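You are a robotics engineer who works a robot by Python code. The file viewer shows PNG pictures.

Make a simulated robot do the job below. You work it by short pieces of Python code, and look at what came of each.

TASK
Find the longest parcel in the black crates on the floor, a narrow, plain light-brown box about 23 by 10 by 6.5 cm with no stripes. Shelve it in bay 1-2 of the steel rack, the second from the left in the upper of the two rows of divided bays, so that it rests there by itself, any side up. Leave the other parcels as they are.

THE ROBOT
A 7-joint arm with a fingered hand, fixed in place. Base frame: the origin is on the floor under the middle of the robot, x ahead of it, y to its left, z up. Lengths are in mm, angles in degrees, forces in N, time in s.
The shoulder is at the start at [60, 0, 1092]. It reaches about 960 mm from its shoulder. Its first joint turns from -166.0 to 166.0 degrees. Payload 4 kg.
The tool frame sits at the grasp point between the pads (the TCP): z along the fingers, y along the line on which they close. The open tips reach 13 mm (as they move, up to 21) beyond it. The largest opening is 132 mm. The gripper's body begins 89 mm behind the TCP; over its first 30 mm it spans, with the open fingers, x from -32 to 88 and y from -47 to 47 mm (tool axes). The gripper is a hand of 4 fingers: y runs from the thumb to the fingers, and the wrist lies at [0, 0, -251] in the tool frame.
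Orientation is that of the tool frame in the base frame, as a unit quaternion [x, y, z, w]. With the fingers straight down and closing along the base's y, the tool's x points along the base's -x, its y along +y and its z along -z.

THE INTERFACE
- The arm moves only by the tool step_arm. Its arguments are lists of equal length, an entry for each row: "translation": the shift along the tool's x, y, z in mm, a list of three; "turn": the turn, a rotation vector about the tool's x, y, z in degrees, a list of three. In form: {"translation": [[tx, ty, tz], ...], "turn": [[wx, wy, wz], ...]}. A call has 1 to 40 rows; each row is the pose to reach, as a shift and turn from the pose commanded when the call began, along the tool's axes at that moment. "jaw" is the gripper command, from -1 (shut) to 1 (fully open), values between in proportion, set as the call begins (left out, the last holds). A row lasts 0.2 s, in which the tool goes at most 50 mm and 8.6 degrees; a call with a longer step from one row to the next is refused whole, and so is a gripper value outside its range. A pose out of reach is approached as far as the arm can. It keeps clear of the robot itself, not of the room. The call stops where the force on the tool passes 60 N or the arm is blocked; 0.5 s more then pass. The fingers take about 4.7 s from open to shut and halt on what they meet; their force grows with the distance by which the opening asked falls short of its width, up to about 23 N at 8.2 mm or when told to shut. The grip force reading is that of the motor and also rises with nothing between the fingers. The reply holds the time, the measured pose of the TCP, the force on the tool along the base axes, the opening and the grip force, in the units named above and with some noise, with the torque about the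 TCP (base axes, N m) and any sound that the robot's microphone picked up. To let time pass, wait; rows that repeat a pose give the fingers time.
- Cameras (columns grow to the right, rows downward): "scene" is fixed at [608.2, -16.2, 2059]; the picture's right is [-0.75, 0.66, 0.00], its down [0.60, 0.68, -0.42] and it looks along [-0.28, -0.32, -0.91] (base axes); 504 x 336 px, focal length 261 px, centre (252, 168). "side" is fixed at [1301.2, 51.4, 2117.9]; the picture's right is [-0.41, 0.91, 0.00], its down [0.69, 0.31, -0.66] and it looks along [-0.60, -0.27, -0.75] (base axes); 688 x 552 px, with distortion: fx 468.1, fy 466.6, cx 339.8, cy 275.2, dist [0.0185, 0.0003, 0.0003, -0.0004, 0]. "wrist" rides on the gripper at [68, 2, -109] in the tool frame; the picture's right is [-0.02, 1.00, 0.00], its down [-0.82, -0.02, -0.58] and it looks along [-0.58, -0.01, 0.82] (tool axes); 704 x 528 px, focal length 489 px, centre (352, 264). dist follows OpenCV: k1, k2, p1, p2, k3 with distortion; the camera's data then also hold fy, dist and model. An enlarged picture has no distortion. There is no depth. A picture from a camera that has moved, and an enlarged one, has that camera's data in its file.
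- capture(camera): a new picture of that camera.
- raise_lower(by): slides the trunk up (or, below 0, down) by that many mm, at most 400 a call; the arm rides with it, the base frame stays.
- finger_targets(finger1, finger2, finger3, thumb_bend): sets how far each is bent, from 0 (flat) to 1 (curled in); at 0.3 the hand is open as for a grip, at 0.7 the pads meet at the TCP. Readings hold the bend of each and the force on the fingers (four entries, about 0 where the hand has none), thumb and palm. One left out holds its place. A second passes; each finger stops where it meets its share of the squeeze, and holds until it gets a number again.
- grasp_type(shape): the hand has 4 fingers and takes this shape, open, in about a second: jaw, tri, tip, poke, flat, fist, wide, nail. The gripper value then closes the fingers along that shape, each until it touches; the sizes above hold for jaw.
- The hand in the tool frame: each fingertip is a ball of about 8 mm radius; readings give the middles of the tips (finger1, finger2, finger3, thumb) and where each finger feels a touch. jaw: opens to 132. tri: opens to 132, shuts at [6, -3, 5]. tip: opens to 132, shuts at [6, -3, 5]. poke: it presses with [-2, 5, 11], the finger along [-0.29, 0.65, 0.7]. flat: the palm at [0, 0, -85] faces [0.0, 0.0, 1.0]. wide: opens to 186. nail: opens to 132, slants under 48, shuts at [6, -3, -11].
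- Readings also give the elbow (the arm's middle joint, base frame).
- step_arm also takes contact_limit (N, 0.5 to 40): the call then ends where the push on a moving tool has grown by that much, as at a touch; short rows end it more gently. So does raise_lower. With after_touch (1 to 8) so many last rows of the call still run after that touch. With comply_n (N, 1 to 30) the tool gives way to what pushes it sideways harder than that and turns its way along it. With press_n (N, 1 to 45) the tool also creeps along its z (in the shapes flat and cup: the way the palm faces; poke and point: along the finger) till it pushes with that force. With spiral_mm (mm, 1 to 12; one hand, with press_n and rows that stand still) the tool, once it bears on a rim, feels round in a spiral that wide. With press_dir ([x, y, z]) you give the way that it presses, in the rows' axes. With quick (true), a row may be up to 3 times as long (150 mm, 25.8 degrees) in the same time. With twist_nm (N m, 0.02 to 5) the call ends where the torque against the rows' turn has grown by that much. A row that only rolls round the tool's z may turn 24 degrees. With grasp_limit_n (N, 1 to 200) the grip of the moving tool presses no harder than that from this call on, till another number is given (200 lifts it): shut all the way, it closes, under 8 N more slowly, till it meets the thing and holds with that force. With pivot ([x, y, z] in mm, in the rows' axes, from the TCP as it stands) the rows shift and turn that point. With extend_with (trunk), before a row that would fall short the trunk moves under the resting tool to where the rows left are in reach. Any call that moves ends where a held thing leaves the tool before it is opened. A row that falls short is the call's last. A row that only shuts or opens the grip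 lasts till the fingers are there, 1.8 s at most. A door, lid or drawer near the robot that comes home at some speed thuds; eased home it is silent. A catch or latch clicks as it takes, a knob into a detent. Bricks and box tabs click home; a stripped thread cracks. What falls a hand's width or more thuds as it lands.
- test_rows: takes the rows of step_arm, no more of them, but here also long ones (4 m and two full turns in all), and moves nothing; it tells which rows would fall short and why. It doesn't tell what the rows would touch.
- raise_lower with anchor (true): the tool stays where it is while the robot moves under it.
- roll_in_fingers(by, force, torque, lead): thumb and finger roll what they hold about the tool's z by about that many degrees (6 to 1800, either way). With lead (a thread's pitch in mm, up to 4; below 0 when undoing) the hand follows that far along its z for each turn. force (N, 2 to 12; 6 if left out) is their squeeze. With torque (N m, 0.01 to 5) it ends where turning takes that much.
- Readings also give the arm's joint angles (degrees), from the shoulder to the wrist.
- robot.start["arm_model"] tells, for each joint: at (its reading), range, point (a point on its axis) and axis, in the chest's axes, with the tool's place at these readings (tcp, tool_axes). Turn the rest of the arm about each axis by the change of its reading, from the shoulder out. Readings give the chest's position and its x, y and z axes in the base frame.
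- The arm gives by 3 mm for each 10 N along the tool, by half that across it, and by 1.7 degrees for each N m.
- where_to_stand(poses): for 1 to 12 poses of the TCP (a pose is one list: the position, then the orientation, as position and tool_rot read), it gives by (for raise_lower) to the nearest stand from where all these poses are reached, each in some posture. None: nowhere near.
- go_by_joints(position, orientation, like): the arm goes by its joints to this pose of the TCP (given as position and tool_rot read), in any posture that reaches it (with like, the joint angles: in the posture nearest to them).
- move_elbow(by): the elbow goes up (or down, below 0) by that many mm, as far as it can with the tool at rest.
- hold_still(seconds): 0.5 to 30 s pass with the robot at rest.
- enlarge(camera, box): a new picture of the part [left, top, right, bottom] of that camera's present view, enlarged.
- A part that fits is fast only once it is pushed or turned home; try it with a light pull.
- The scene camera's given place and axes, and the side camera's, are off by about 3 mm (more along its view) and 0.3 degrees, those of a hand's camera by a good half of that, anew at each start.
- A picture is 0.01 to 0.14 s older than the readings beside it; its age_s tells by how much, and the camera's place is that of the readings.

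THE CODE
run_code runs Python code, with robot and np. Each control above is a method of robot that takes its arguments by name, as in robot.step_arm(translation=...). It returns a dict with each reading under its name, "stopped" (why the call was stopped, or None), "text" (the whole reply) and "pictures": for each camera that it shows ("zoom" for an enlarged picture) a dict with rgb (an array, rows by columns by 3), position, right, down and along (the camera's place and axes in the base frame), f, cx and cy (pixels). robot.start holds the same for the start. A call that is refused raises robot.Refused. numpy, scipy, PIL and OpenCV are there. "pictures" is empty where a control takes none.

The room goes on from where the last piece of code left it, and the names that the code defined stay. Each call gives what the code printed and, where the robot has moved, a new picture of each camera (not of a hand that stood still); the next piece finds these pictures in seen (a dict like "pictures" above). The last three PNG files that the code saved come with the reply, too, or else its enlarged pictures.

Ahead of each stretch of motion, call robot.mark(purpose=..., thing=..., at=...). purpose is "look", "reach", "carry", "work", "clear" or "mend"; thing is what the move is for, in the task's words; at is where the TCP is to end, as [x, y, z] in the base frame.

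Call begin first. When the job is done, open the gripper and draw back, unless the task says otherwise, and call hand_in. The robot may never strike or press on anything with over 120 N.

Request:
begin()

```text
The code runs in /workdir/runs/start0.
time_s: 0.0
position: [354.6, -184.5, 1380.7]
tool_rot: [0.0, 1.0, -0.001, 0.001]
wrist_force: [0.3, -0.3, 0.7]
torque: [-0.01, -0.01, 0.0]
gripper_width: 132.1
grip_force: 0.0
shape: jaw
bend: [0.3, 0.3, 0.3, 0.3]
finger forces: [0.0, 0.1, 0.0, 0.0, 0.1, 0.0]
fingertips: [[18.5, 74.1, 4.8], [-18.3, 74.1, 4.9], [-17.7, -74.2, 4.3], [17.5, -74.1, 5.0]]
joint angles: [27.9, 4.2, -5.0, 60.5, 0.4, 115.2, -122.7]
elbow: [115.6, -32.3, 1457.4]
trunk travel left (down, up): [-537.0, 53.0]
chest position: [-1.1, 0.1, 1092.1]
chest axes: [[1.0, 0.0001, -0.0001], [-0.0001, 1.0, 0.0], [0.0001, 0.0, 1.0]]
at 0 s; pictures: scene, wrist, side
```

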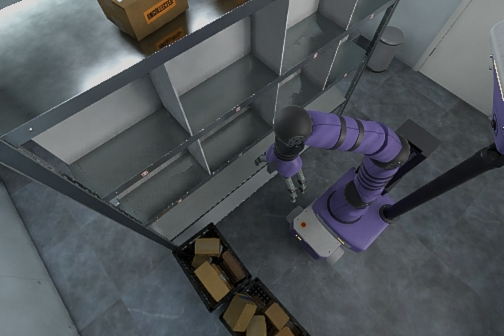

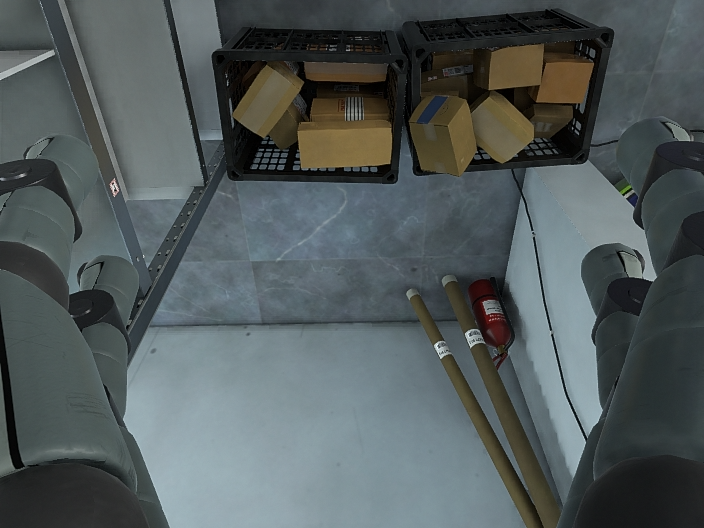

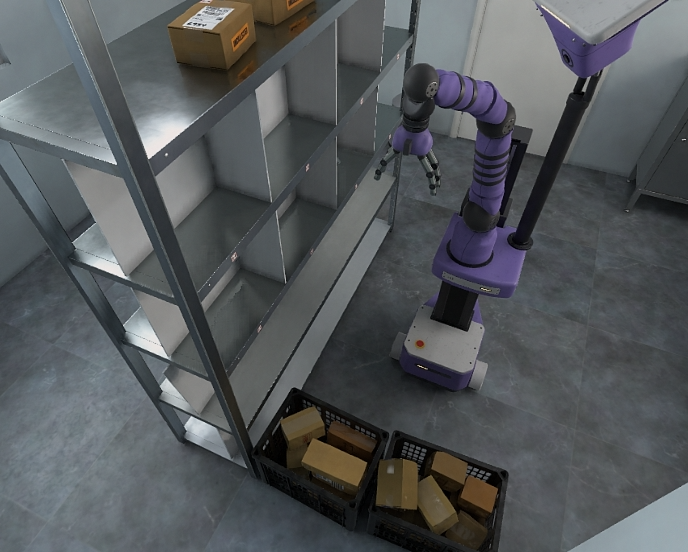

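```python
from PIL import Image
import json
print(robot.start.keys())
print(robot.start['arm_model'])
for k,p in robot.start['pictures'].items():
    print(k,{a:b for a,b in p.items() if a!='rgb'})
Z={}
def zoom(name,cam,box):
    r=robot.enlarge(camera=cam,box=box)
    p=r['pictures']['zoom']; Z[name]=p
    Image.fromarray(p['rgb']).save(name+'.png')
    print(name,p['rgb'].shape,{a:b for a,b in p.items() if a!='rgb'})
    return p
zoom('w1','wrist',[200,20,420,190])
zoom('s1','side',[240,380,410,530])
zoom('c1','scene',[160,215,280,325])
```

```text
dict_keys(['stopped', 'text', 'time_s', 'position', 'tool_rot', 'wrist_force', 'torque', 'gripper_width', 'grip_force', 'shape', 'bend', 'finger forces', 'fingertips', 'joint angles', 'elbow', 'trunk travel left (down, up)', 'chest position', 'chest axes', 'pictures', 'arm_model'])
{'at': [27.89, 4.18, -4.97, 60.52, 0.36, 115.16, -122.72], 'range': [[-164.0, 164.0], [-84.0, 118.0], [-147.0, 147.0], [2.0, 147.0], [-164.0, 164.0], [-115.0, 115.0], [-172.0, 172.0]], 'point': [[59.9, 0.0, -165.4], [59.9, 0.0, 0.2], [67.0, -3.8, 110.8], [115.0, -32.9, 366.1], [182.1, -75.6, 445.3], [353.1, -185.3, 541.4], [353.2, -185.4, 471.4]], 'axis': [[0.0001, 0.0, -1.0], [0.4677, 0.8839, 0.0001], [0.0643, -0.0341, 0.9974], [0.5424, 0.8401, -0.0062], [0.7608, -0.488, 0.4277], [0.5401, 0.8416, -0.0005], [0.0021, -0.0019, -1.0]], 'slides': [False, False, False, False, False, False, False], 'tcp': [353.6, -185.8, 290.0], 'tool_axes': [[-1.0, -0.0005, -0.0021], [-0.0005, 1.0, -0.0019], [0.0021, -0.0019, -1.0]]}
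scene {'position': array([ 608.2,  -16.2, 2059. ]), 'right': array([-0.7505,  0.6608,  0.    ]), 'down': array([ 0.5982,  0.6794, -0.4249]), 'along': array([-0.2808, -0.3189, -0.9052]), 'f': 261.0, 'cx': 252.0, 'cy': 168.0, 'age_s': 0.088}
wrist {'position': array([ 285.1, -184.9, 1490.5]), 'right': array([ 0.024 ,  0.9997, -0.0018]), 'down': array([ 0.8149, -0.0185,  0.5794]), 'along': array([ 0.5791, -0.0154, -0.8151]), 'f': 489.0, 'cx': 352.0, 'cy': 264.0, 'age_s': 0.041}
side {'position': array([1301.2,   51.4, 2117.9]), 'right': array([-0.4065,  0.9137,  0.    ]), 'down': array([ 0.6896,  0.3068, -0.656 ]), 'along': array([-0.5993, -0.2666, -0.7548]), 'f': 468.1, 'cx': 339.8, 'cy': 275.2, 'fy': 466.6, 'dist': array([ 0.0185,  0.0003,  0.0003, -0.0004,  0.    ]), 'model': 'radial', 'age_s': 0.115}
w1 (528, 704, 3) {'position': array([ 285.1, -184.9, 1490.5]), 'right': array([ 0.024 ,  0.9997, -0.0018]), 'down': array([ 0.8149, -0.0185,  0.5794]), 'along': array([ 0.5791, -0.0154, -0.8151]), 'f': 1518.8, 'cx': 482.4, 'cy': 757.8, 'age_s': 0.041}
s1 (548, 688, 3) {'position': array([1301.2,   51.4, 2117.9]), 'right': array([-0.4065,  0.9137,  0.    ]), 'down': array([ 0.6896,  0.3068, -0.656 ]), 'along': array([-0.5993, -0.2666, -0.7548]), 'f': 1719.0, 'cx': 398.0, 'cy': -385.3, 'age_s': 0.115}
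c1 (336, 504, 3) {'position': array([ 608.2,  -16.2, 2059. ]), 'right': array([-0.7505,  0.6608,  0.    ]), 'down': array([ 0.5982,  0.6794, -0.4249]), 'along': array([-0.2808, -0.3189, -0.9052]), 'f': 797.3, 'cx': 349.7, 'cy': -143.6, 'age_s': 0.088}
at 0 s; pictures: w1.png, s1.png, c1.png
```

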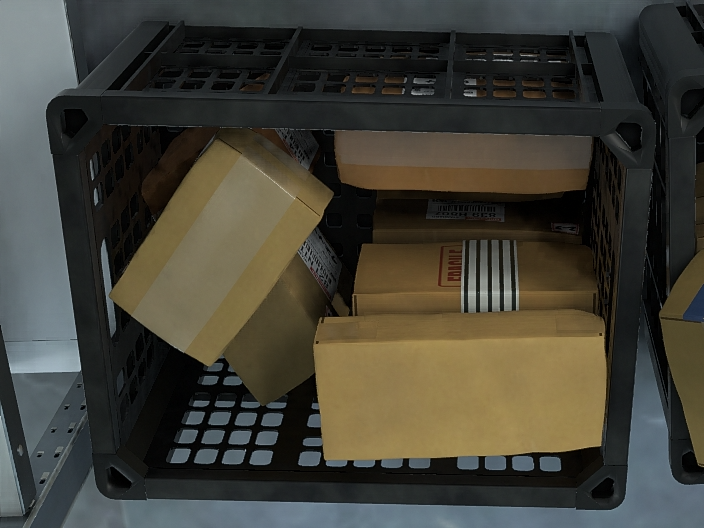

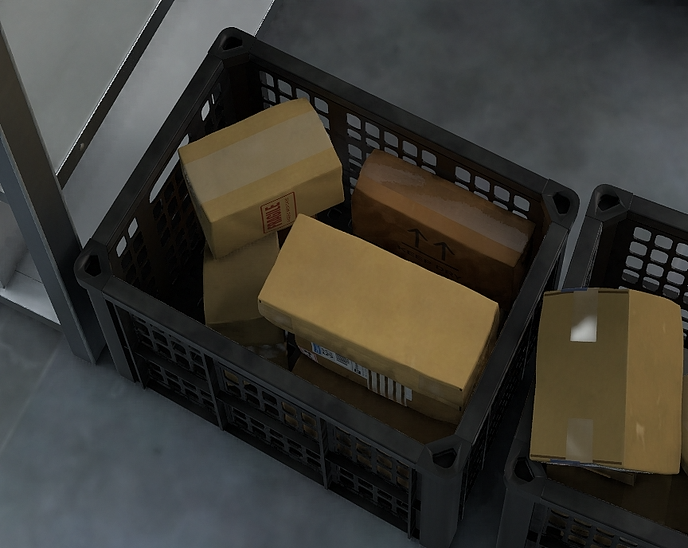

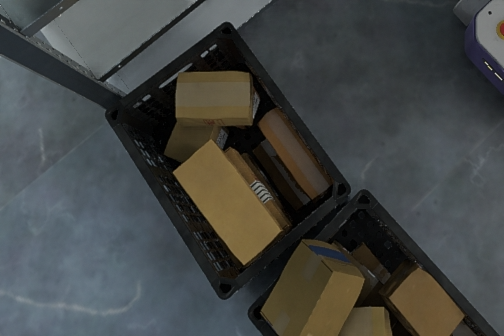

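```python
import cv2
from scipy.spatial.transform import Rotation as R
def ray(p,uv):
    if 'dist' in p:
        K=np.array([[p['f'],0,p['cx']],[0,p['fy'],p['cy']],[0,0,1]])
        x,y=cv2.undistortPoints(np.array([[uv]],float),K,np.array(p['dist']))[0,0]
    else:
        x=(uv[0]-p['cx'])/p['f'];y=(uv[1]-p['cy'])/p['f']
    d=np.array(p['along'])+x*np.array(p['right'])+y*np.array(p['down'])
    return np.array(p['position'],float),d/np.linalg.norm(d)
def tri(*obs):
    A=np.zeros((3,3));b=np.zeros(3);rs=[]
    for p,uv in obs:
        o,d=ray(p,uv);M=np.eye(3)-np.outer(d,d);A+=M;b+=M@o;rs.append((o,M))
    X=np.linalg.solve(A,b)
    return X,[round(float(np.linalg.norm(M@(X-o))),1) for o,M in rs]
def proj(p,X):
    v=np.array(X,float)-p['position']
    z=v@p['along'];x=v@p['right']/z;y=v@p['down']/z
    if 'dist' in p:
        k1,k2,p1,p2,k3=p['dist'];r2=x*x+y*y;s=1+k1*r2+k2*r2*r2
        x,y=x*s+2*p1*x*y+p2*(r2+2*x*x),y*s+p1*(r2+2*y*y)+2*p2*x*y
        return np.array([p['cx']+p['f']*x,p['cy']+p['fy']*y]).T
    return np.array([p['cx']+p['f']*x,p['cy']+p['f']*y]).T
def hit(p,uv,ax,val):
    o,d=ray(p,uv);return o+d*(val-o[ax])/d[ax]
np.set_printoptions(precision=1,suppress=True)
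W=[(314,342),(605,336),(602,446),(324,460)]
S=[(299,213),(498,304),(467,391),(259,300)]
C=[(212,140),(285,229),(245,264),(173,171)]
P=[]
for w,s,c in zip(W,S,C):
    X,e=tri((Z['w1'],w),(Z['s1'],s),(Z['c1'],c));print(X,e);P.append(X)
P=np.array(P)
print([np.linalg.norm(P[i]-P[(i+1)%4]) for i in range(4)])
print('crate')
for w,s,c in [((72,120),(231,43),(226,29)),((630,134),(561,203),(341,188)),((603,487),(445,458),(225,289)),((118,478),(91,265),(113,115))]:
    print(*tri((Z['w1'],w),(Z['s1'],s),(Z['c1'],c)))
zoom('w2','wrist',[395,5,625,185])
zoom('s2','side',[355,420,520,552])
zoom('s3','side',[140,20,440,300])
```

```text
[ 701.6 -327.   354.3] [3.9, 3.7, 6.3]
[ 699.9 -103.2  350.8] [0.8, 2.4, 1.9]
[ 792.  -103.3  351.8] [2.4, 2.3, 4.4]
[ 797.4 -327.7  355.1] [2.5, 1.9, 4.2]
[np.float64(223.82178722406564), np.float64(92.13134406671368), np.float64(224.48942809116673), np.float64(95.79747460958275)]
crate
[ 543.1 -494.1  319. ] [3.1, 2.0, 4.3]
[564.1 -86.  315.7] [3.8, 2.3, 5.7]
[848.5 -99.4 313.5] [4.7, 3.7, 7.4]
[ 828.  -507.9  319.5] [5.2, 4.4, 7.0]
w2 (528, 704, 3) {'position': array([ 285.1, -184.9, 1490.5]), 'right': array([ 0.,  1., -0.]), 'down': array([ 0.8, -0. ,  0.6]), 'along': array([ 0.6, -0. , -0.8]), 'f': 1434.5, 'cx': -111.5, 'cy': 759.7, 'age_s': 0.041}
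s2 (548, 688, 3) {'position': array([1301.2,   51.4, 2117.9]), 'right': array([-0.4,  0.9,  0. ]), 'down': array([ 0.7,  0.3, -0.7]), 'along': array([-0.6, -0.3, -0.8]), 'f': 1955.6, 'cx': -62.6, 'cy': -604.2, 'age_s': 0.115}
s3 (548, 688, 3) {'position': array([1301.2,   51.4, 2117.9]), 'right': array([-0.4,  0.9,  0. ]), 'down': array([ 0.7,  0.3, -0.7]), 'along': array([-0.6, -0.3, -0.8]), 'f': 917.5, 'cx': 440.8, 'cy': 498.9, 'age_s': 0.115}
at 0 s; pictures: w2.png, s2.png, s3.png
```

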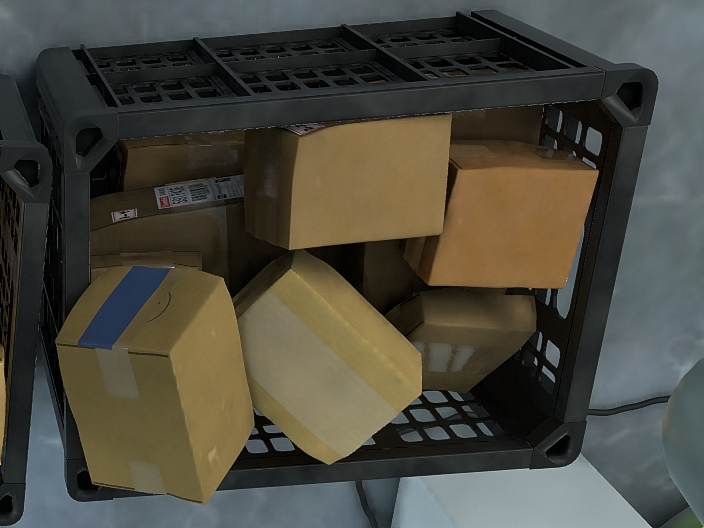

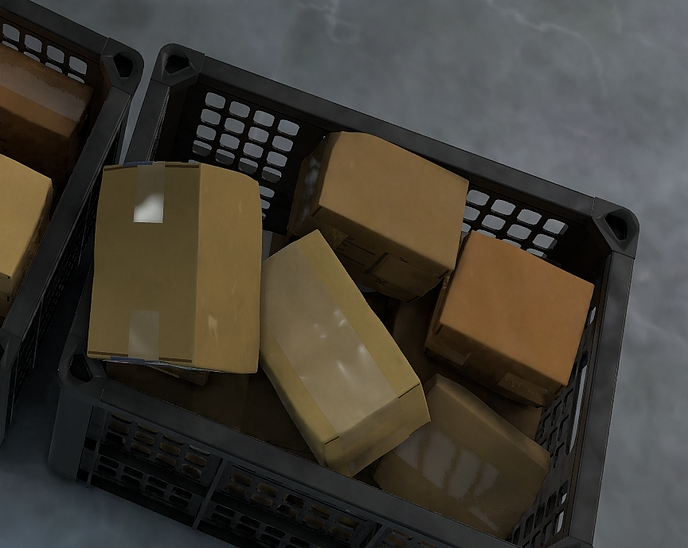

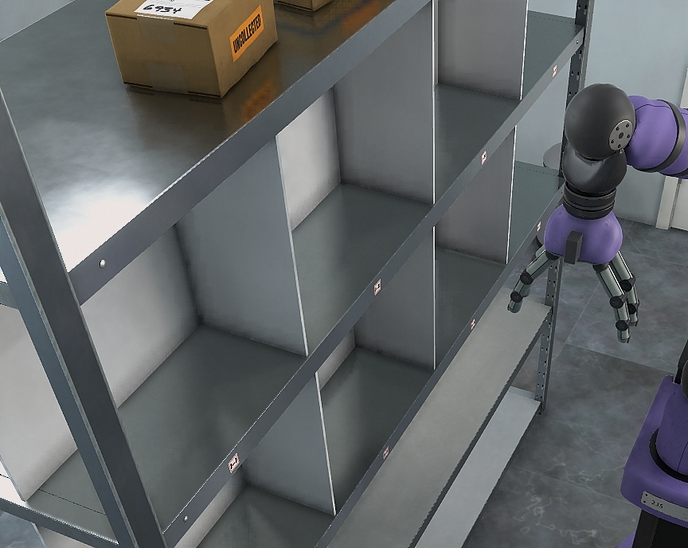

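```python
np.set_printoptions(precision=2,suppress=True)
def zoom(name,cam,box):
    r=robot.enlarge(camera=cam,box=box)
    p=r['pictures']['zoom']; Z[name]=p
    Image.fromarray(p['rgb']).save(name+'.png')
    return p
ims=[]
for n,cam,b in [('l1','side',[222,246,248,268]),('l2','side',[294,157,320,179]),('l3','scene',[221,71,251,91]),('l4','scene',[130,163,160,183]),('l5','wrist',[95,172,135,202]),('l6','side',[349,90,375,112])]:
    p=zoom(n,cam,b); ims.append(cv2.resize(p['rgb'],(500,380)))
Image.fromarray(np.vstack([np.hstack(ims[:3]),np.hstack(ims[3:])])).save('labels.png')
p=zoom('c2','scene',[135,5,345,145]); Image.fromarray(cv2.resize(p['rgb'],None,fx=2,fy=2,interpolation=cv2.INTER_CUBIC)).save('c2.png')
p=zoom('s4','side',[200,15,400,215])
```

```text
at 0 s; pictures: labels.png, c2.png, s4.png
```

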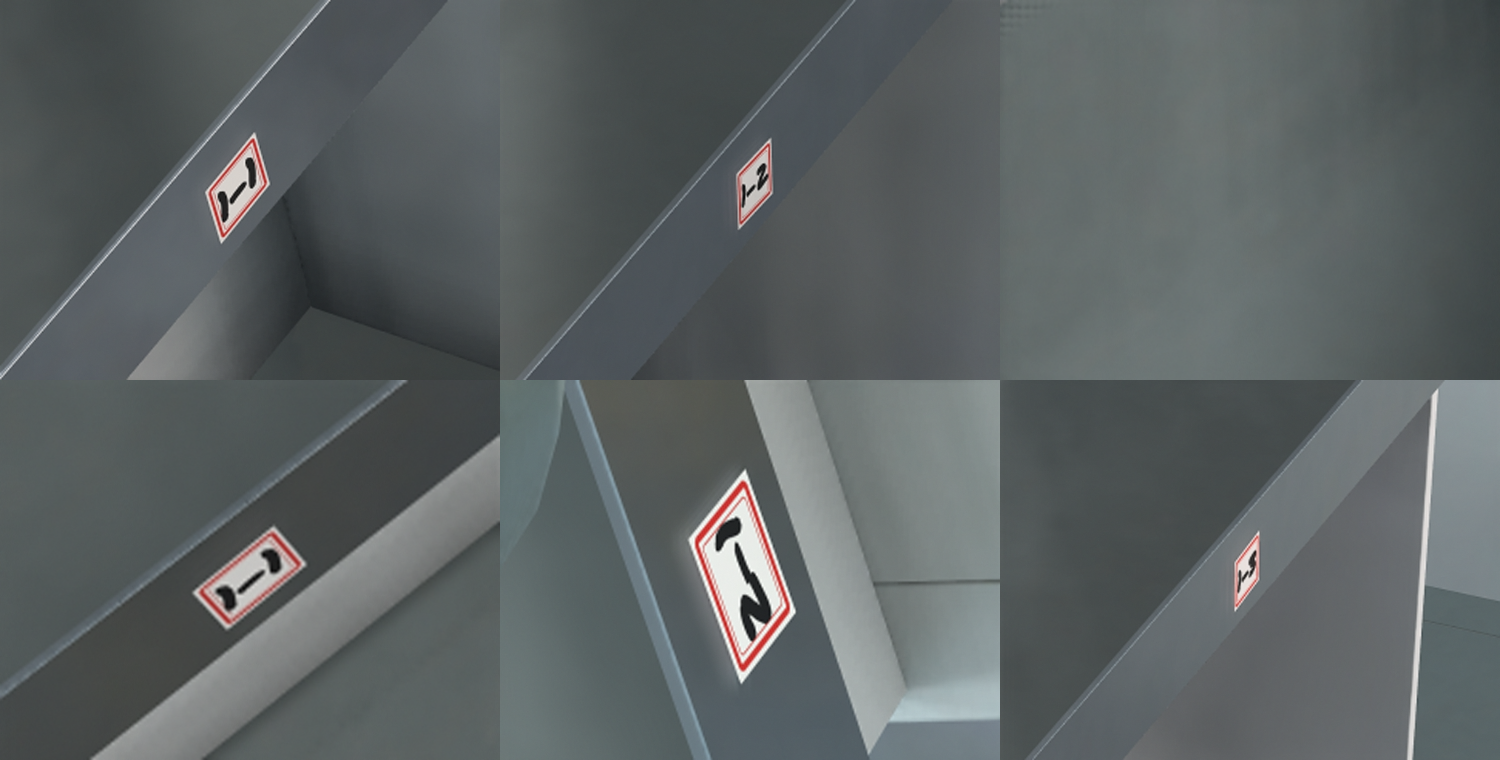

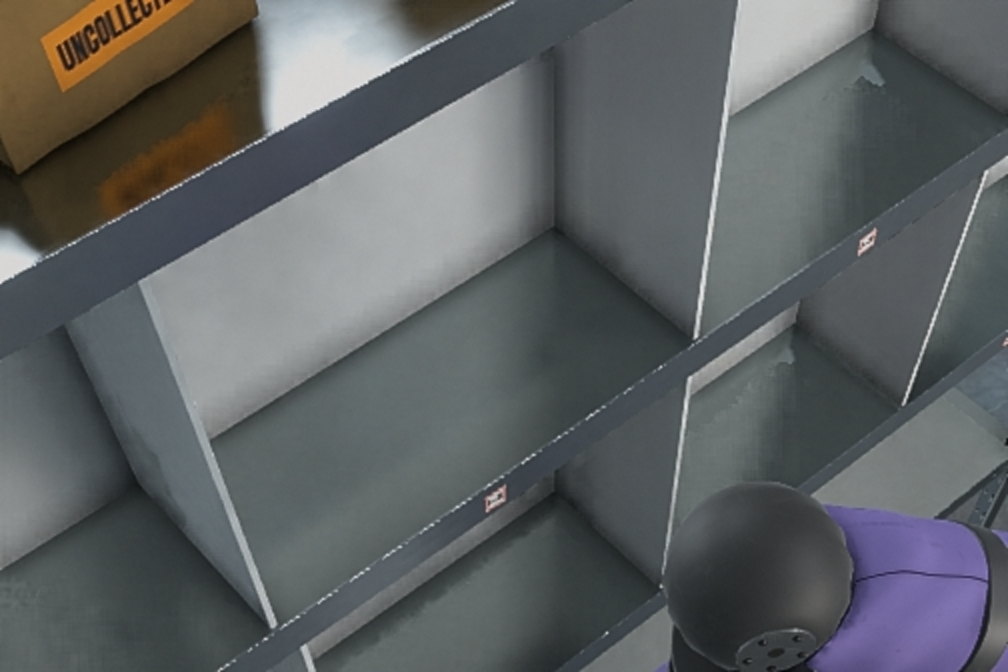

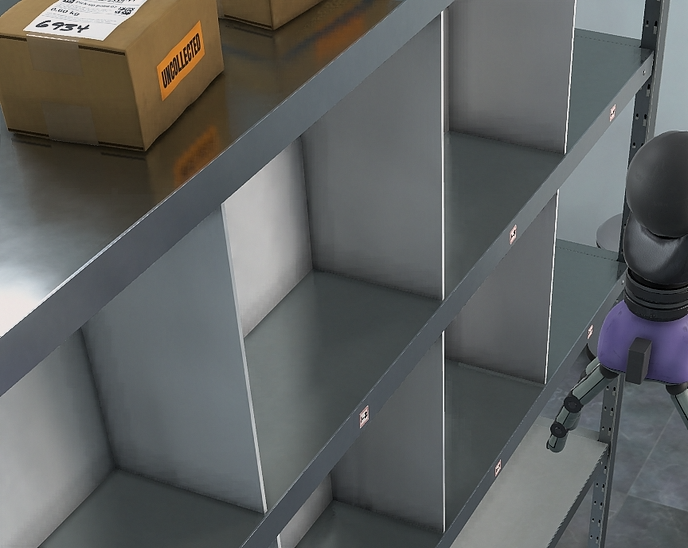

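```python
def h(u): return ((u[0]+.5)/2-.5,(u[1]+.5)/2-.5)
for n,c,s in [('front left',(274,627),(265,513)),('front right',(696,339),(442,299)),('back right',(555,228),(314,270)),('label',(496,498),(364,415)),('label3',(867,241),(513,234)),('back left (bay1)',(136,484),(117,466)),('back right bay3',(875,29),(449,130))]:
    print(n,*tri((Z['c2'],h(c)),(Z['s4'],s)))
def zz(n,u): 
    H,Wd=Z[n]['rgb'].shape[:2]; return (u[0]*Wd/500,u[1]*H/380)
print('label1',*tri((Z['l1'],zz('l1',(237,188))),(Z['l4'],zz('l4',(250,578-380)))))
```

```text
front left [ 433.19 -548.77 1242.51] [0.4, 0.4]
front right [  -9.69 -545.1  1246.  ] [1.8, 1.8]
back right [  -6.46 -724.62 1245.62] [0.8, 0.8]
label [ 219.19 -541.13 1225.57] [0.9, 0.9]
label3 [-223.43 -537.2  1228.58] [0.6, 0.6]
back left (bay1) [ 439.13 -725.61 1251.54] [0.4, 0.4]
back right bay3 [-427.67 -722.01 1248.22] [2.6, 2.6]
label1 [ 644.27 -544.17 1221.78] [0.6, 0.6]
at 0 s; pictures: none, as the robot has not moved
```

```python
for u in [(141,280),(555,45),(630,2),(0,358)]: print('top lower edge scene',hit(Z['c2'],h(u),1,-543))
for u in [(0,283),(265,137),(512,2)]: print('top upper edge scene',hit(Z['c2'],h(u),1,-543))
for u in [(222,204),(442,11),(0,397)]: print('top lower edge side',hit(Z['s4'],u,1,-543))
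for u in [(0,337),(403,2)]: print('top upper edge side',hit(Z['s4'],u,1,-543))
zoom('s5','side',[255,120,345,215])
zoom('w3','wrist',[280,85,410,185])
zoom('s6','side',[285,425,385,510])
```

```text
top lower edge scene [ 434.27 -543.   1583.41]
top lower edge scene [ 149.85 -543.   1581.67]
top lower edge scene [  90.51 -543.   1581.57]
top lower edge scene [ 516.67 -543.   1584.97]
top upper edge scene [ 499.59 -543.   1621.83]
top upper edge scene [ 345.89 -543.   1621.34]
top upper edge scene [ 180.86 -543.   1620.22]
top lower edge side [ 440.57 -543.   1584.9 ]
top lower edge side [  -6.88 -543.   1584.33]
top lower edge side [ 740.83 -543.   1586.42]
top upper edge side [ 724.46 -543.   1624.46]
top upper edge side [  85.35 -543.   1623.88]
at 0 s; pictures: s5.png, w3.png, s6.png
```

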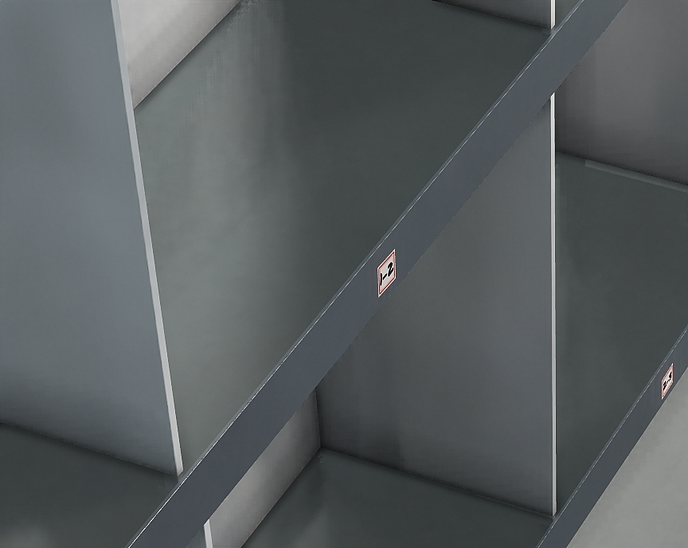

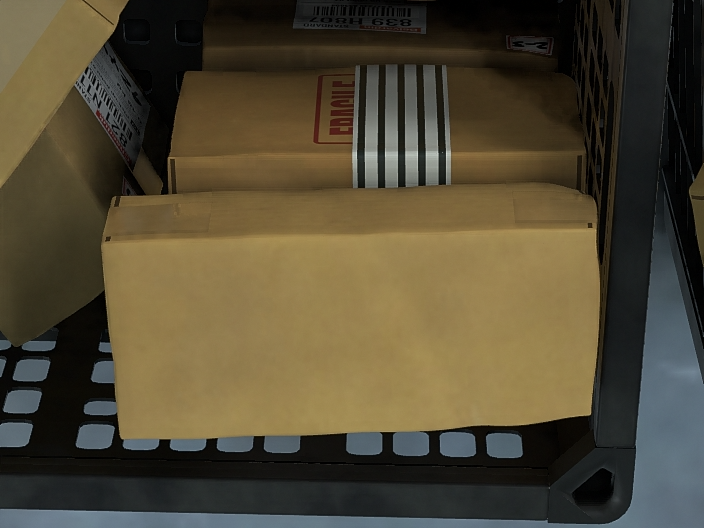

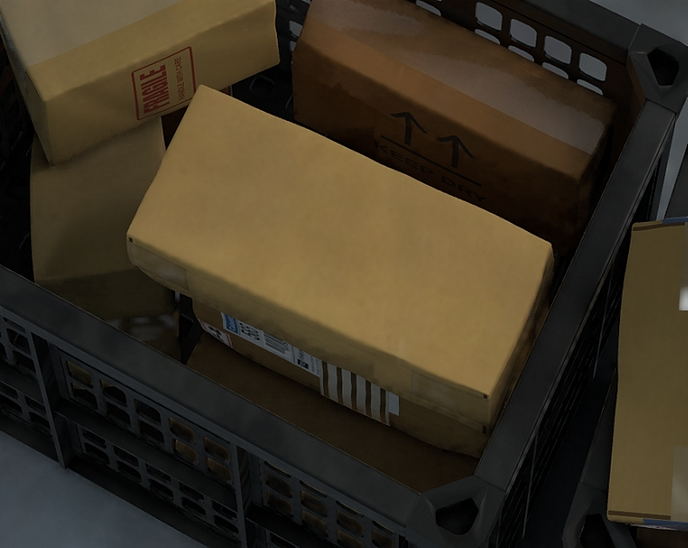

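```python
W=[(102,243),(598,229),(591,415),(121,438)]
S=[(201,85),(552,245),(489,396),(127,235)]
P2=[]
for w,s,c in zip(W,S,C):
    X,e=tri((Z['w3'],w),(Z['s6'],s));print(X,e,*tri((Z['w3'],w),(Z['s6'],s),(Z['c1'],c)));P2.append(X)
P2=np.array(P2)
print([np.linalg.norm(P2[i]-P2[(i+1)%4]) for i in range(4)],P2.mean(0))
print('bottom near',hit(Z['w3'],(112,196),0,P2[0,0]),hit(Z['w3'],(540,183),0,P2[1,0]))
print('rim inner far',hit(Z['w3'],(350,478),2,317),hit(Z['w3'],(350,514),2,317))
print('blue box')
for w,s in [((57,343),(103,166)),((170,354),(200,164)),((205,503),(193,366)),((92,483),(87,357)),((223,278),(259,181)),((254,428),(257,373))]:
    print(*tri((Z['w2'],w),(Z['s2'],s)))
print('taped box')
for w,s in [((110,295),(179,150)),((208,365),(211,223)),((322,217),(342,165)),((216,137),(309,98))]:
    print(*tri((Z['w1'],w),(Z['s1'],s)))
zoom('h1','side',[355,110,465,205])
p=zoom('h2','scene',[235,135,335,215])
```

```text
[ 699.22 -327.55  356.07] [0.9, 0.9] [ 702.18 -326.42  356.91] [3.2, 3.0, 5.6]
[ 699.59 -103.86  352.  ] [1.4, 1.4] [ 699.93 -103.    351.8 ] [0.8, 2.2, 1.8]
[ 789.87 -105.16  351.36] [1.5, 1.5] [ 792.08 -105.03  352.18] [3.0, 2.2, 4.0]
[ 794.47 -327.45  355.5 ] [1.4, 1.4] [ 796.8  -327.9   356.53] [3.3, 2.0, 4.5]
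[np.float64(223.73001603267014), np.float64(90.28536400456159), np.float64(222.37332287079772), np.float64(95.24588409415503)] [ 745.79 -216.    353.73]
bottom near [ 699.22 -327.71  293.55] [ 699.59 -125.74  288.12]
rim inner far [ 835.33 -219.54  317.  ] [ 854.83 -220.18  317.  ]
blue box
[677.4  -64.66 373.84] [1.7, 1.7]
[665.25  13.81 437.75] [1.3, 1.3]
[806.68  61.1  398.24] [1.8, 1.8]
[817.39 -23.54 330.85] [1.3, 1.3]
[631.4   63.72 366.45] [0.6, 0.6]
[770.41 111.89 329.72] [1.0, 1.0]
taped box
[ 673.05 -490.19  307.41] [1.0, 1.0]
[ 731.07 -419.78  308.97] [0.6, 0.6]
[ 616.49 -318.54  309.78] [1.4, 1.4]
[ 558.13 -390.33  302.07] [1.6, 1.6]
at 0 s; pictures: h1.png, h2.png
```

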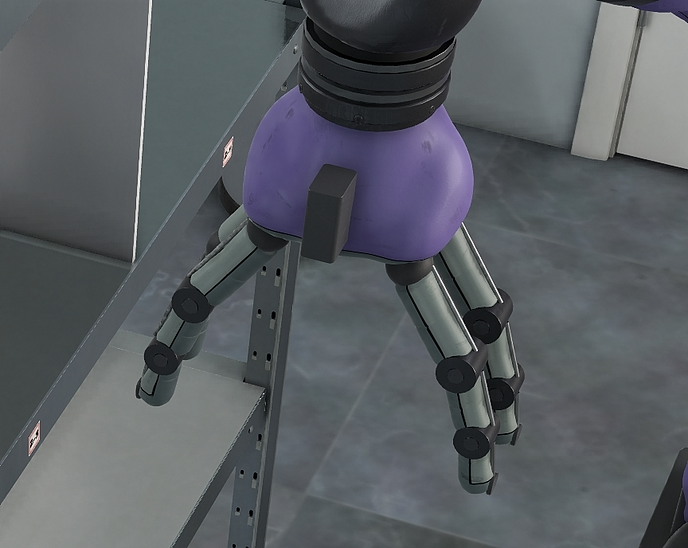

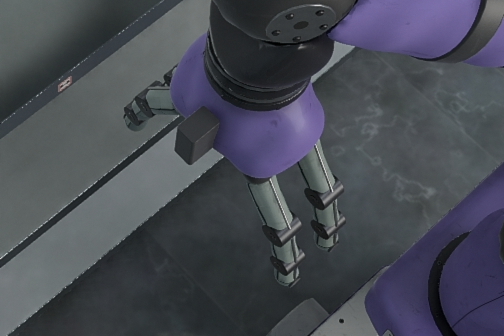

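```python
p0=np.array(robot.start['position']);R0=R.from_quat(robot.start['tool_rot'])
for n,a in [('base',(409,270)),('pip',(456,373)),('dip',(471,442)),('tip',(477,481))]:
    print(n,R0.inv().apply(hit(Z['h1'],a,0,p0[0]+(18 if n in('base','tip') else 28))-p0))
for n,a,b in [('blk top',(330,196),(194,137)),('blk bot',(334,262),(191,164))]:
    X,e=tri((Z['h1'],a),(Z['h2'],b));print(n,R0.inv().apply(X-p0),e)
def Rgrasp(al,be,yaw=0):
    B=R.from_matrix(np.array([[0,1,0],[1,0,0],[0,0,-1]],float).T)
    return R.from_euler('z',yaw,degrees=True)*R.from_euler('y',-be,degrees=True)*R.from_euler('x',-al,degrees=True)*B
def Rplace(al):
    B=R.from_matrix(np.array([[0,0,1],[-1,0,0],[0,-1,0]],float).T)
    return R.from_euler('x',al,degrees=True)*B
G=np.array([746,-214,328.])
for al,be in [(15,4),(15,7),(20,2),(20,4),(20,6),(25,3)]:
    Rg=Rgrasp(al,be);w=G+Rg.apply([0,0,-251])
    print(al,be,w,np.linalg.norm(w-[60,0,692]),robot.where_to_stand(poses=[list(G)+list(Rg.as_quat())])['text'])
print(Rplace(20).as_matrix())
print(robot.where_to_stand(poses=[[212,-630,1361]+list(Rplace(20).as_quat()),[212,-430,1400]+list(Rplace(20).as_quat())])['text'])
```

```text
base [-18.18  31.9  -89.95]
pip [-28.11  60.21 -54.15]
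dip [-28.04  71.6  -22.18]
tip [-17.99  75.49   4.75]
blk top [ -52.51    4.9  -137.52] [0.9, 0.9]
blk bot [ -55.43    9.48 -111.02] [0.3, 0.3]
15 4 [ 729.09 -149.04  569.86] 696.2824153514892 by: None
15 7 [ 716.45 -149.04  568.64] 684.3684378823874 by: None
20 2 [ 737.77 -128.15  563.72] 701.6048005101677 by: None
20 4 [ 729.55 -128.15  563.29] 693.7457152207132 by: None
20 6 [ 721.35 -128.15  562.57] 685.9687538772835 by: None
25 3 [ 734.09 -107.92  555.17] 696.2562001154303 by: None
[[ 0.   -1.    0.  ]
 [-0.34  0.   -0.94]
 [ 0.94  0.   -0.34]]
by: 0.0
at 0 s; pictures: scene, wrist, side
```

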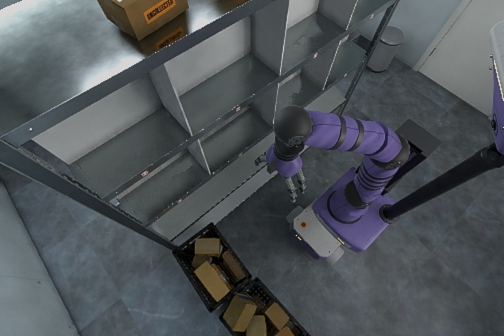

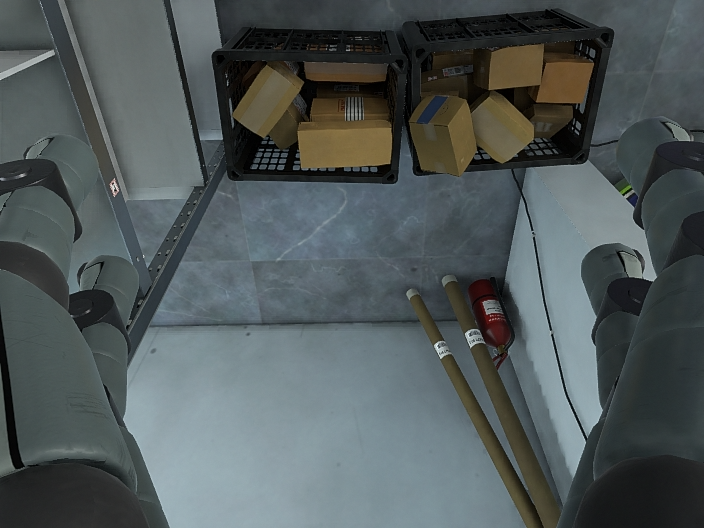

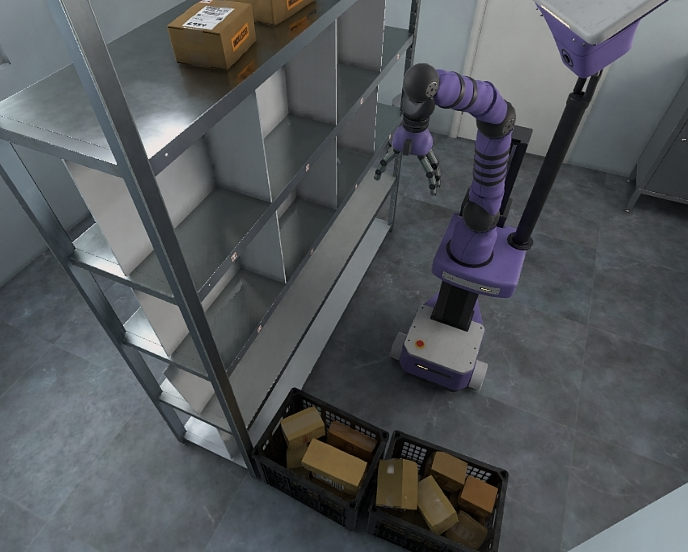

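```python
AM=robot.start['arm_model']
def fk(q,chest):
    T=np.eye(4);pts=[]
    for i in range(7):
        a=np.array(AM['axis'][i]);a=a/np.linalg.norm(a);p=np.array(AM['point'][i])
        pts.append(T[:3,:3]@p+T[:3,3]+chest)
        Ri=R.from_rotvec(a*np.radians(q[i]-AM['at'][i])).as_matrix()
        Ti=np.eye(4);Ti[:3,:3]=Ri;Ti[:3,3]=p-Ri@p;T=T@Ti
    return T[:3,:3]@np.array(AM['tcp'])+T[:3,3]+chest,R.from_matrix(T[:3,:3]@np.array(AM['tool_axes']).T),np.array(pts)
def rows(pc,Rc,poses):
    return dict(translation=[Rc.inv().apply(np.array(p)-pc).tolist() for p,r in poses],turn=[(Rc.inv()*r).as_rotvec(degrees=True).tolist() for p,r in poses])
for al,be in [(15,7),(20,6),(15,10),(15,14),(20,10),(25,8),(20,14),(0,20)]:
    Rg=Rgrasp(al,be);w=G+Rg.apply([0,0,-251])
    print(al,be,w,np.linalg.norm(w[:2]-[60,0]),robot.where_to_stand(poses=[list(G)+list(Rg.as_quat())])['text'])
for al,be in [(20,4),(20,6),(15,10)]:
  for dz in (400,500):
    print(al,be,dz,robot.test_rows(**rows(p0,R0,[(G+[0,0,dz+120],Rgrasp(al,be)),(G+[0,0,dz],Rgrasp(al,be))]))['text'])
print(robot.test_rows(**rows(p0,R0,[(G,Rgrasp(20,6))]))['text'])
```

```text
15 7 [ 716.45 -149.04  568.64] 673.1586161920692 by: None
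20 6 [ 721.35 -128.15  562.57] 673.6476859610897 by: None
15 10 [ 703.9  -149.04  566.76] 660.9223563174637 by: -500.0
15 14 [ 687.35 -149.04  563.25] 644.8067139329779 by: -500.0
20 10 [ 705.04 -128.15  560.28] 657.6499453520341 by: -500.0
25 8 [ 714.34 -107.92  553.27] 663.1807889619723 by: -500.0
20 14 [ 688.94 -128.15  556.86] 641.8630800678101 by: -500.0
0 20 [ 660.15 -214.    563.86] 637.1652503253638 by: -500.0
20 4 400 every row is in reach
fingertips at the last pose, as now bent (base frame): [[820.0, -200.0, 723.0], [819.0, -234.0, 735.0], [671.0, -234.0, 725.0], [672.0, -200.0, 713.0]]
20 4 500 every row is in reach
fingertips at the last pose, as now bent (base frame): [[820.0, -200.0, 823.0], [819.0, -234.0, 835.0], [671.0, -234.0, 825.0], [672.0, -200.0, 813.0]]
20 6 400 every row is in reach
fingertips at the last pose, as now bent (base frame): [[820.0, -200.0, 726.0], [819.0, -234.0, 738.0], [671.0, -234.0, 722.0], [673.0, -200.0, 710.0]]
20 6 500 every row is in reach
fingertips at the last pose, as now bent (base frame): [[820.0, -200.0, 826.0], [819.0, -234.0, 838.0], [671.0, -234.0, 822.0], [673.0, -200.0, 810.0]]
15 10 400 every row is in reach
fingertips at the last pose, as now bent (base frame): [[820.0, -199.0, 732.0], [818.0, -234.0, 741.0], [672.0, -234.0, 716.0], [674.0, -199.0, 706.0]]
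15 10 500 every row is in reach
fingertips at the last pose, as now bent (base frame): [[820.0, -199.0, 832.0], [818.0, -234.0, 841.0], [672.0, -234.0, 816.0], [674.0, -199.0, 806.0]]
would fall short: row 1 (row 1: the arm is stretched; short by 180.0 mm and 15.0 degrees; the last pose is in reach with the trunk moved by -350.0 mm; with extend_with the robot looks for a place from which the rows are in reach)
fingertips at the last pose, as now bent (base frame): [[820.0, -200.0, 326.0], [819.0, -234.0, 338.0], [671.0, -234.0, 322.0], [673.0, -200.0, 310.0]]
at 0 s; pictures: scene, wrist, side
```

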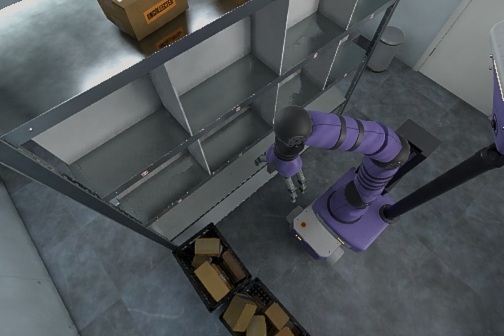

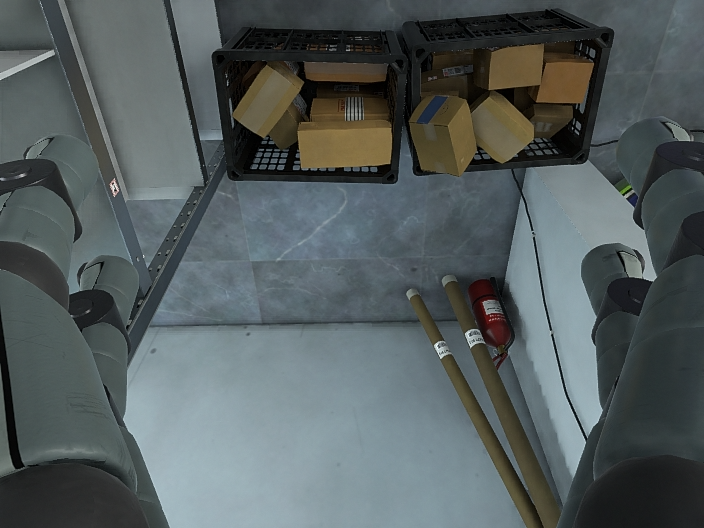

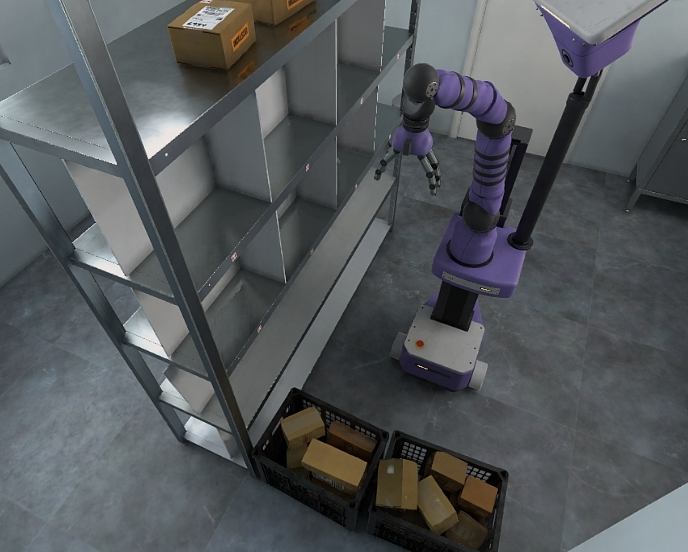

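```python
from scipy.spatial.transform import Slerp
from math import comb
def bez(cp,s):
    n=len(cp)-1;return sum(comb(n,i)*(1-s)**(n-i)*s**i*np.array(cp[i],float) for i in range(n+1))
def ss(x): x=np.clip(x,0,1);return x*x*(3-2*x)
def timed(fn,vmax=45,wmax=7.5,ramp=3):
    s=np.linspace(0,1,801);ps=[fn(x) for x in s]
    c=np.r_[0,np.cumsum([max(np.linalg.norm(b[0]-a[0])/vmax,np.degrees((a[1].inv()*b[1]).magnitude())/wmax)+1e-9 for a,b in zip(ps,ps[1:])])]
    n=1
    while True:
        w=np.array([min(1,(i+1)/(ramp+1),(n-i)/(ramp+1)) for i in range(n)])
        if w.sum()>=c[-1]:break
        n+=1
    return [fn(x) for x in np.interp(np.cumsum(w)/w.sum()*c[-1],c,s)]
def slerp(a,b,t): return a*R.from_rotvec((a.inv()*b).as_rotvec()*t)
def cur(r): return np.array(r['position']),R.from_quat(r['tool_rot'])
Rg=Rgrasp(20,6)
PRE=G+[0,38,105]
robot.mark(purpose='reach',thing='longest parcel (plain light-brown box)',at=G.tolist())
r=robot.raise_lower(by=-400);print(r['text'])
pc,Rc=cur(r)
path=timed(lambda s:(bez([pc,[560,-170,850],PRE+[0,45,140],PRE],s),slerp(Rc,Rg,min(1,s/0.92))))
t=robot.test_rows(**rows(pc,Rc,path));print(len(path),t['text'])
if t['text'].startswith('every row') and not r['stopped']:
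    r=robot.step_arm(**rows(pc,Rc,path));print(r['text'])
```

```text
time_s: 5.3
position: [353.3, -186.0, 982.4]
tool_rot: [0.0, 1.0, -0.001, 0.001]
wrist_force: [-0.4, 0.5, 0.1]
torque: [0.0, 0.02, -0.02]
gripper_width: 132.1
grip_force: 0.1
shape: jaw
bend: [0.3, 0.3, 0.3, 0.3]
finger forces: [0.0, 0.0, 0.1, 0.1, 0.1, 0.1]
fingertips: [[18.5, 74.1, 4.8], [-18.3, 74.1, 4.9], [-17.7, -74.2, 4.3], [17.5, -74.1, 5.0]]
joint angles: [28.7, 4.3, -4.1, 60.3, 0.3, 115.3, -122.6]
elbow: [118.7, -32.3, 1057.0]
trunk travel left (down, up): [-137.0, 453.0]
chest position: [-0.1, 0.0, 691.7]
chest axes: [[1.0, 0.0001, -0.0002], [-0.0001, 1.0, 0.0], [0.0002, 0.0, 1.0]]
19 every row is in reach
fingertips at the last pose, as now bent (base frame): [[821.0, -160.0, 429.0], [820.0, -194.0, 441.0], [673.0, -194.0, 426.0], [674.0, -160.0, 413.0]]
time_s: 9.6
position: [744.7, -175.9, 429.6]
tool_rot: [0.702, 0.69, -0.084, 0.159]
wrist_force: [0.1, -0.4, -0.1]
torque: [-0.03, 0.02, -0.01]
gripper_width: 132.1
grip_force: 0.0
shape: jaw
bend: [0.3, 0.3, 0.3, 0.3]
finger forces: [0.1, 0.1, 0.0, 0.1, 0.1, 0.1]
fingertips: [[18.5, 74.1, 4.8], [-18.3, 74.1, 4.9], [-17.7, -74.2, 4.3], [17.5, -74.1, 5.0]]
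joint angles: [1.2, 69.8, -16.5, 49.7, -4.5, 53.3, -2.4]
elbow: [419.0, -18.0, 785.7]
joints allow a turn about the tool's z of: [190.0, -190.0]
trunk travel left (down, up): [-137.0, 453.0]
chest position: [0.0, 0.0, 691.9]
chest axes: [[1.0, 0.0, -0.0002], [0.0, 1.0, 0.0], [0.0002, 0.0, 1.0]]
at 10 s; pictures: scene, wrist, side
```

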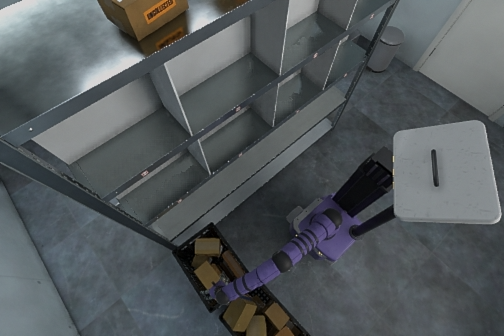

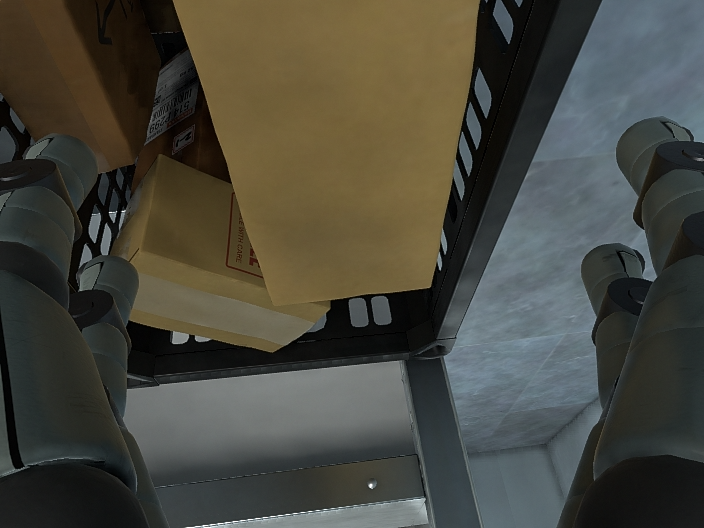

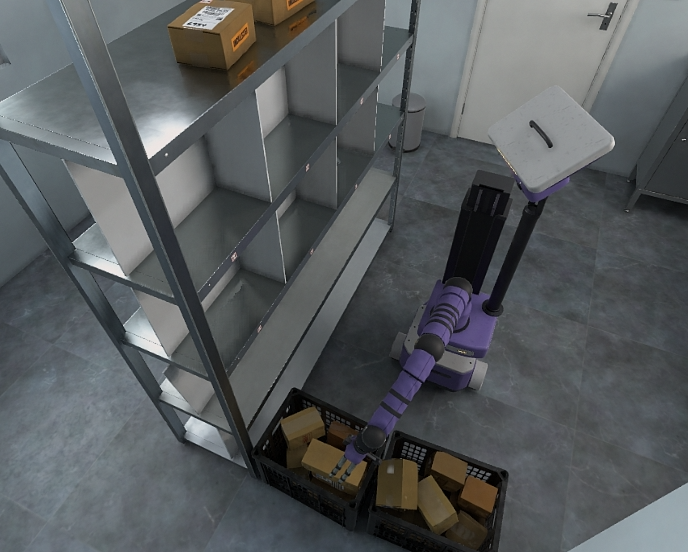

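```python
Wp=seen['wrist'];Z['wp']=Wp
print(Wp['position'])
print(tri((Wp,(273,305)),(Z['w3'],W[0]),(Z['s6'],S[0])))
print(tri((Wp,(431,288)),(Z['w3'],W[3]),(Z['s6'],S[3])))
print(tri((Wp,(273,305)),(Z['w3'],W[0])))
print(tri((Wp,(431,288)),(Z['w3'],W[3])))
print('crate corner',tri((Wp,(434,351)),(Z['w1'],(118,478)),(Z['s1'],(91,265))))
for u in [(273,305),(230,178),(200,82),(174,2),(431,288),(455,160),(470,80),(479,2)]: print(u,hit(Wp,u,2,354))
for u in [(438,338),(500,160),(558,2),(455,338),(601,2)]: print('rim',u,hit(Wp,u,2,316))
zoom('s7','side',[290,410,410,510])
```

```text
[738.4 -72.8 508. ]
(array([ 700.2 , -327.76,  355.03]), [1.7, 1.2, 1.5])
(array([ 795.81, -327.15,  355.83]), [2.5, 1.9, 1.9])
(array([ 700.87, -327.3 ,  354.49]), [1.2, 1.2])
(array([ 796.37, -326.27,  355.41]), [1.9, 1.9])
crate corner (array([ 825.95, -508.19,  317.88]), [3.1, 3.2, 3.6])
(273, 305) [ 701.73 -329.28  354.  ]
(230, 178) [ 700.36 -221.35  354.  ]
(200, 82) [ 700.61 -174.8   354.  ]
(174, 2) [ 700.46 -147.31  354.  ]
(431, 288) [ 799.   -330.02  354.  ]
(455, 160) [ 797.99 -223.93  354.  ]
(470, 80) [ 797.61 -183.99  354.  ]
(479, 2) [ 795.46 -155.14  354.  ]
rim (438, 338) [ 830.47 -483.91  316.  ]
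rim (500, 160) [ 838.6  -264.62  316.  ]
rim (558, 2) [ 843.1  -178.22  316.  ]
rim (455, 338) [ 847.06 -488.17  316.  ]
rim (601, 2) [ 861.92 -179.77  316.  ]
at 10 s; pictures: s7.png
```

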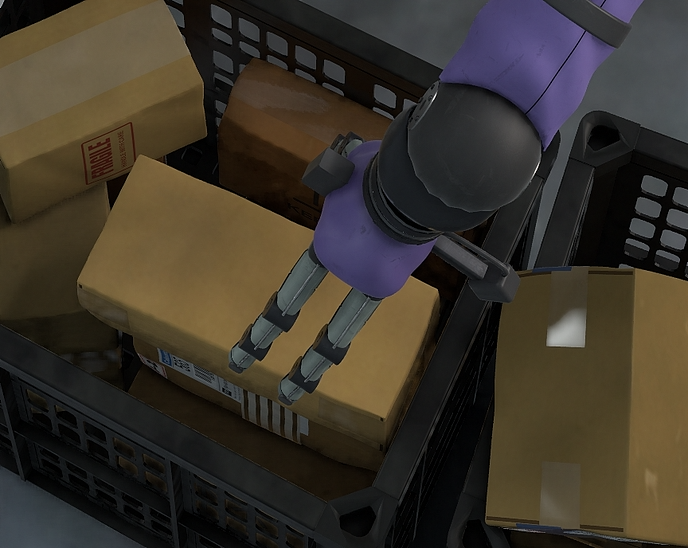

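```python
pc,Rc=cur(r)
G=np.array([748,-214.5,329.])
robot.mark(purpose='reach',thing='longest parcel (plain light-brown box)',at=G.tolist())
path=timed(lambda s:(pc+(G-pc)*s,slerp(Rc,Rg,s)),vmax=20)
t=robot.test_rows(**rows(pc,Rc,path));print(len(path),t['text'])
if t['text'].startswith('every row'):
    r=robot.step_arm(**rows(pc,Rc,path),jaw=0.87);print(r['text'])
    if not r['stopped'] and np.linalg.norm(r['wrist_force'])<3 and np.linalg.norm(cur(r)[0]-G)<4:
        r=robot.step_arm(translation=[[0,0,0]],turn=[[0,0,0]],jaw=-1);print(r['text'])
zoom('s8','side',[290,410,410,510])
```

```text
9 every row is in reach
fingertips at the last pose, as now bent (base frame): [[824.0, -199.0, 328.0], [823.0, -233.0, 340.0], [676.0, -233.0, 325.0], [677.0, -199.0, 313.0]]
time_s: 11.9
position: [747.6, -214.1, 331.4]
tool_rot: [0.702, 0.689, -0.09, 0.159]
wrist_force: [-0.5, 0.4, 0.5]
torque: [-0.01, -0.03, -0.01]
gripper_width: 122.0
grip_force: 0.1
shape: jaw
bend: [0.33, 0.33, 0.33, 0.33]
finger forces: [0.0, 0.0, 0.0, 0.1, 0.0, 0.1]
fingertips: [[17.4, 68.7, 5.1], [-18.1, 69.1, 5.1], [-18.1, -69.8, 5.0], [18.0, -70.0, 5.2]]
joint angles: [6.1, 83.8, -16.0, 36.9, -4.5, 51.6, -3.1]
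elbow: [426.8, -51.3, 696.8]
joints allow a turn about the tool's z of: [190.0, -180.0]
trunk travel left (down, up): [-137.0, 453.0]
chest position: [0.0, 0.0, 691.9]
chest axes: [[1.0, 0.0, -0.0002], [0.0, 1.0, 0.0], [0.0002, 0.0, 1.0]]
time_s: 13.9
position: [747.7, -213.7, 331.1]
tool_rot: [0.702, 0.688, -0.091, 0.159]
wrist_force: [1.9, 0.4, 0.5]
mean force: [0.57, -0.32, 0.23]
torque: [0.0, 0.1, 0.02]
gripper_width: 91.8
grip_force: 22.8
shape: jaw
bend: [0.43, 0.42, 0.42, 0.42]
finger forces: [21.4, 20.9, 20.1, 0.0, 20.4, 0.1]
fingertips: [[17.6, 52.7, 4.0], [-18.7, 53.7, 4.6], [-18.0, -54.4, 5.0], [18.1, -55.5, 5.2]]
touch: [[17.3, 49.0, 4.5], [-18.5, 50.4, 5.0], [-17.9, -49.0, 6.1], [19.3, -50.8, 6.2]]
joint angles: [6.1, 84.0, -16.0, 36.4, -4.5, 52.0, -3.1]
elbow: [428.0, -49.9, 693.4]
joints allow a turn about the tool's z of: [190.0, -180.0]
trunk travel left (down, up): [-137.0, 453.0]
chest position: [0.0, 0.0, 691.9]
chest axes: [[1.0, 0.0, -0.0003], [0.0, 1.0, 0.0], [0.0003, 0.0, 1.0]]
at 14 s; pictures: scene, wrist, side, s8.png
```

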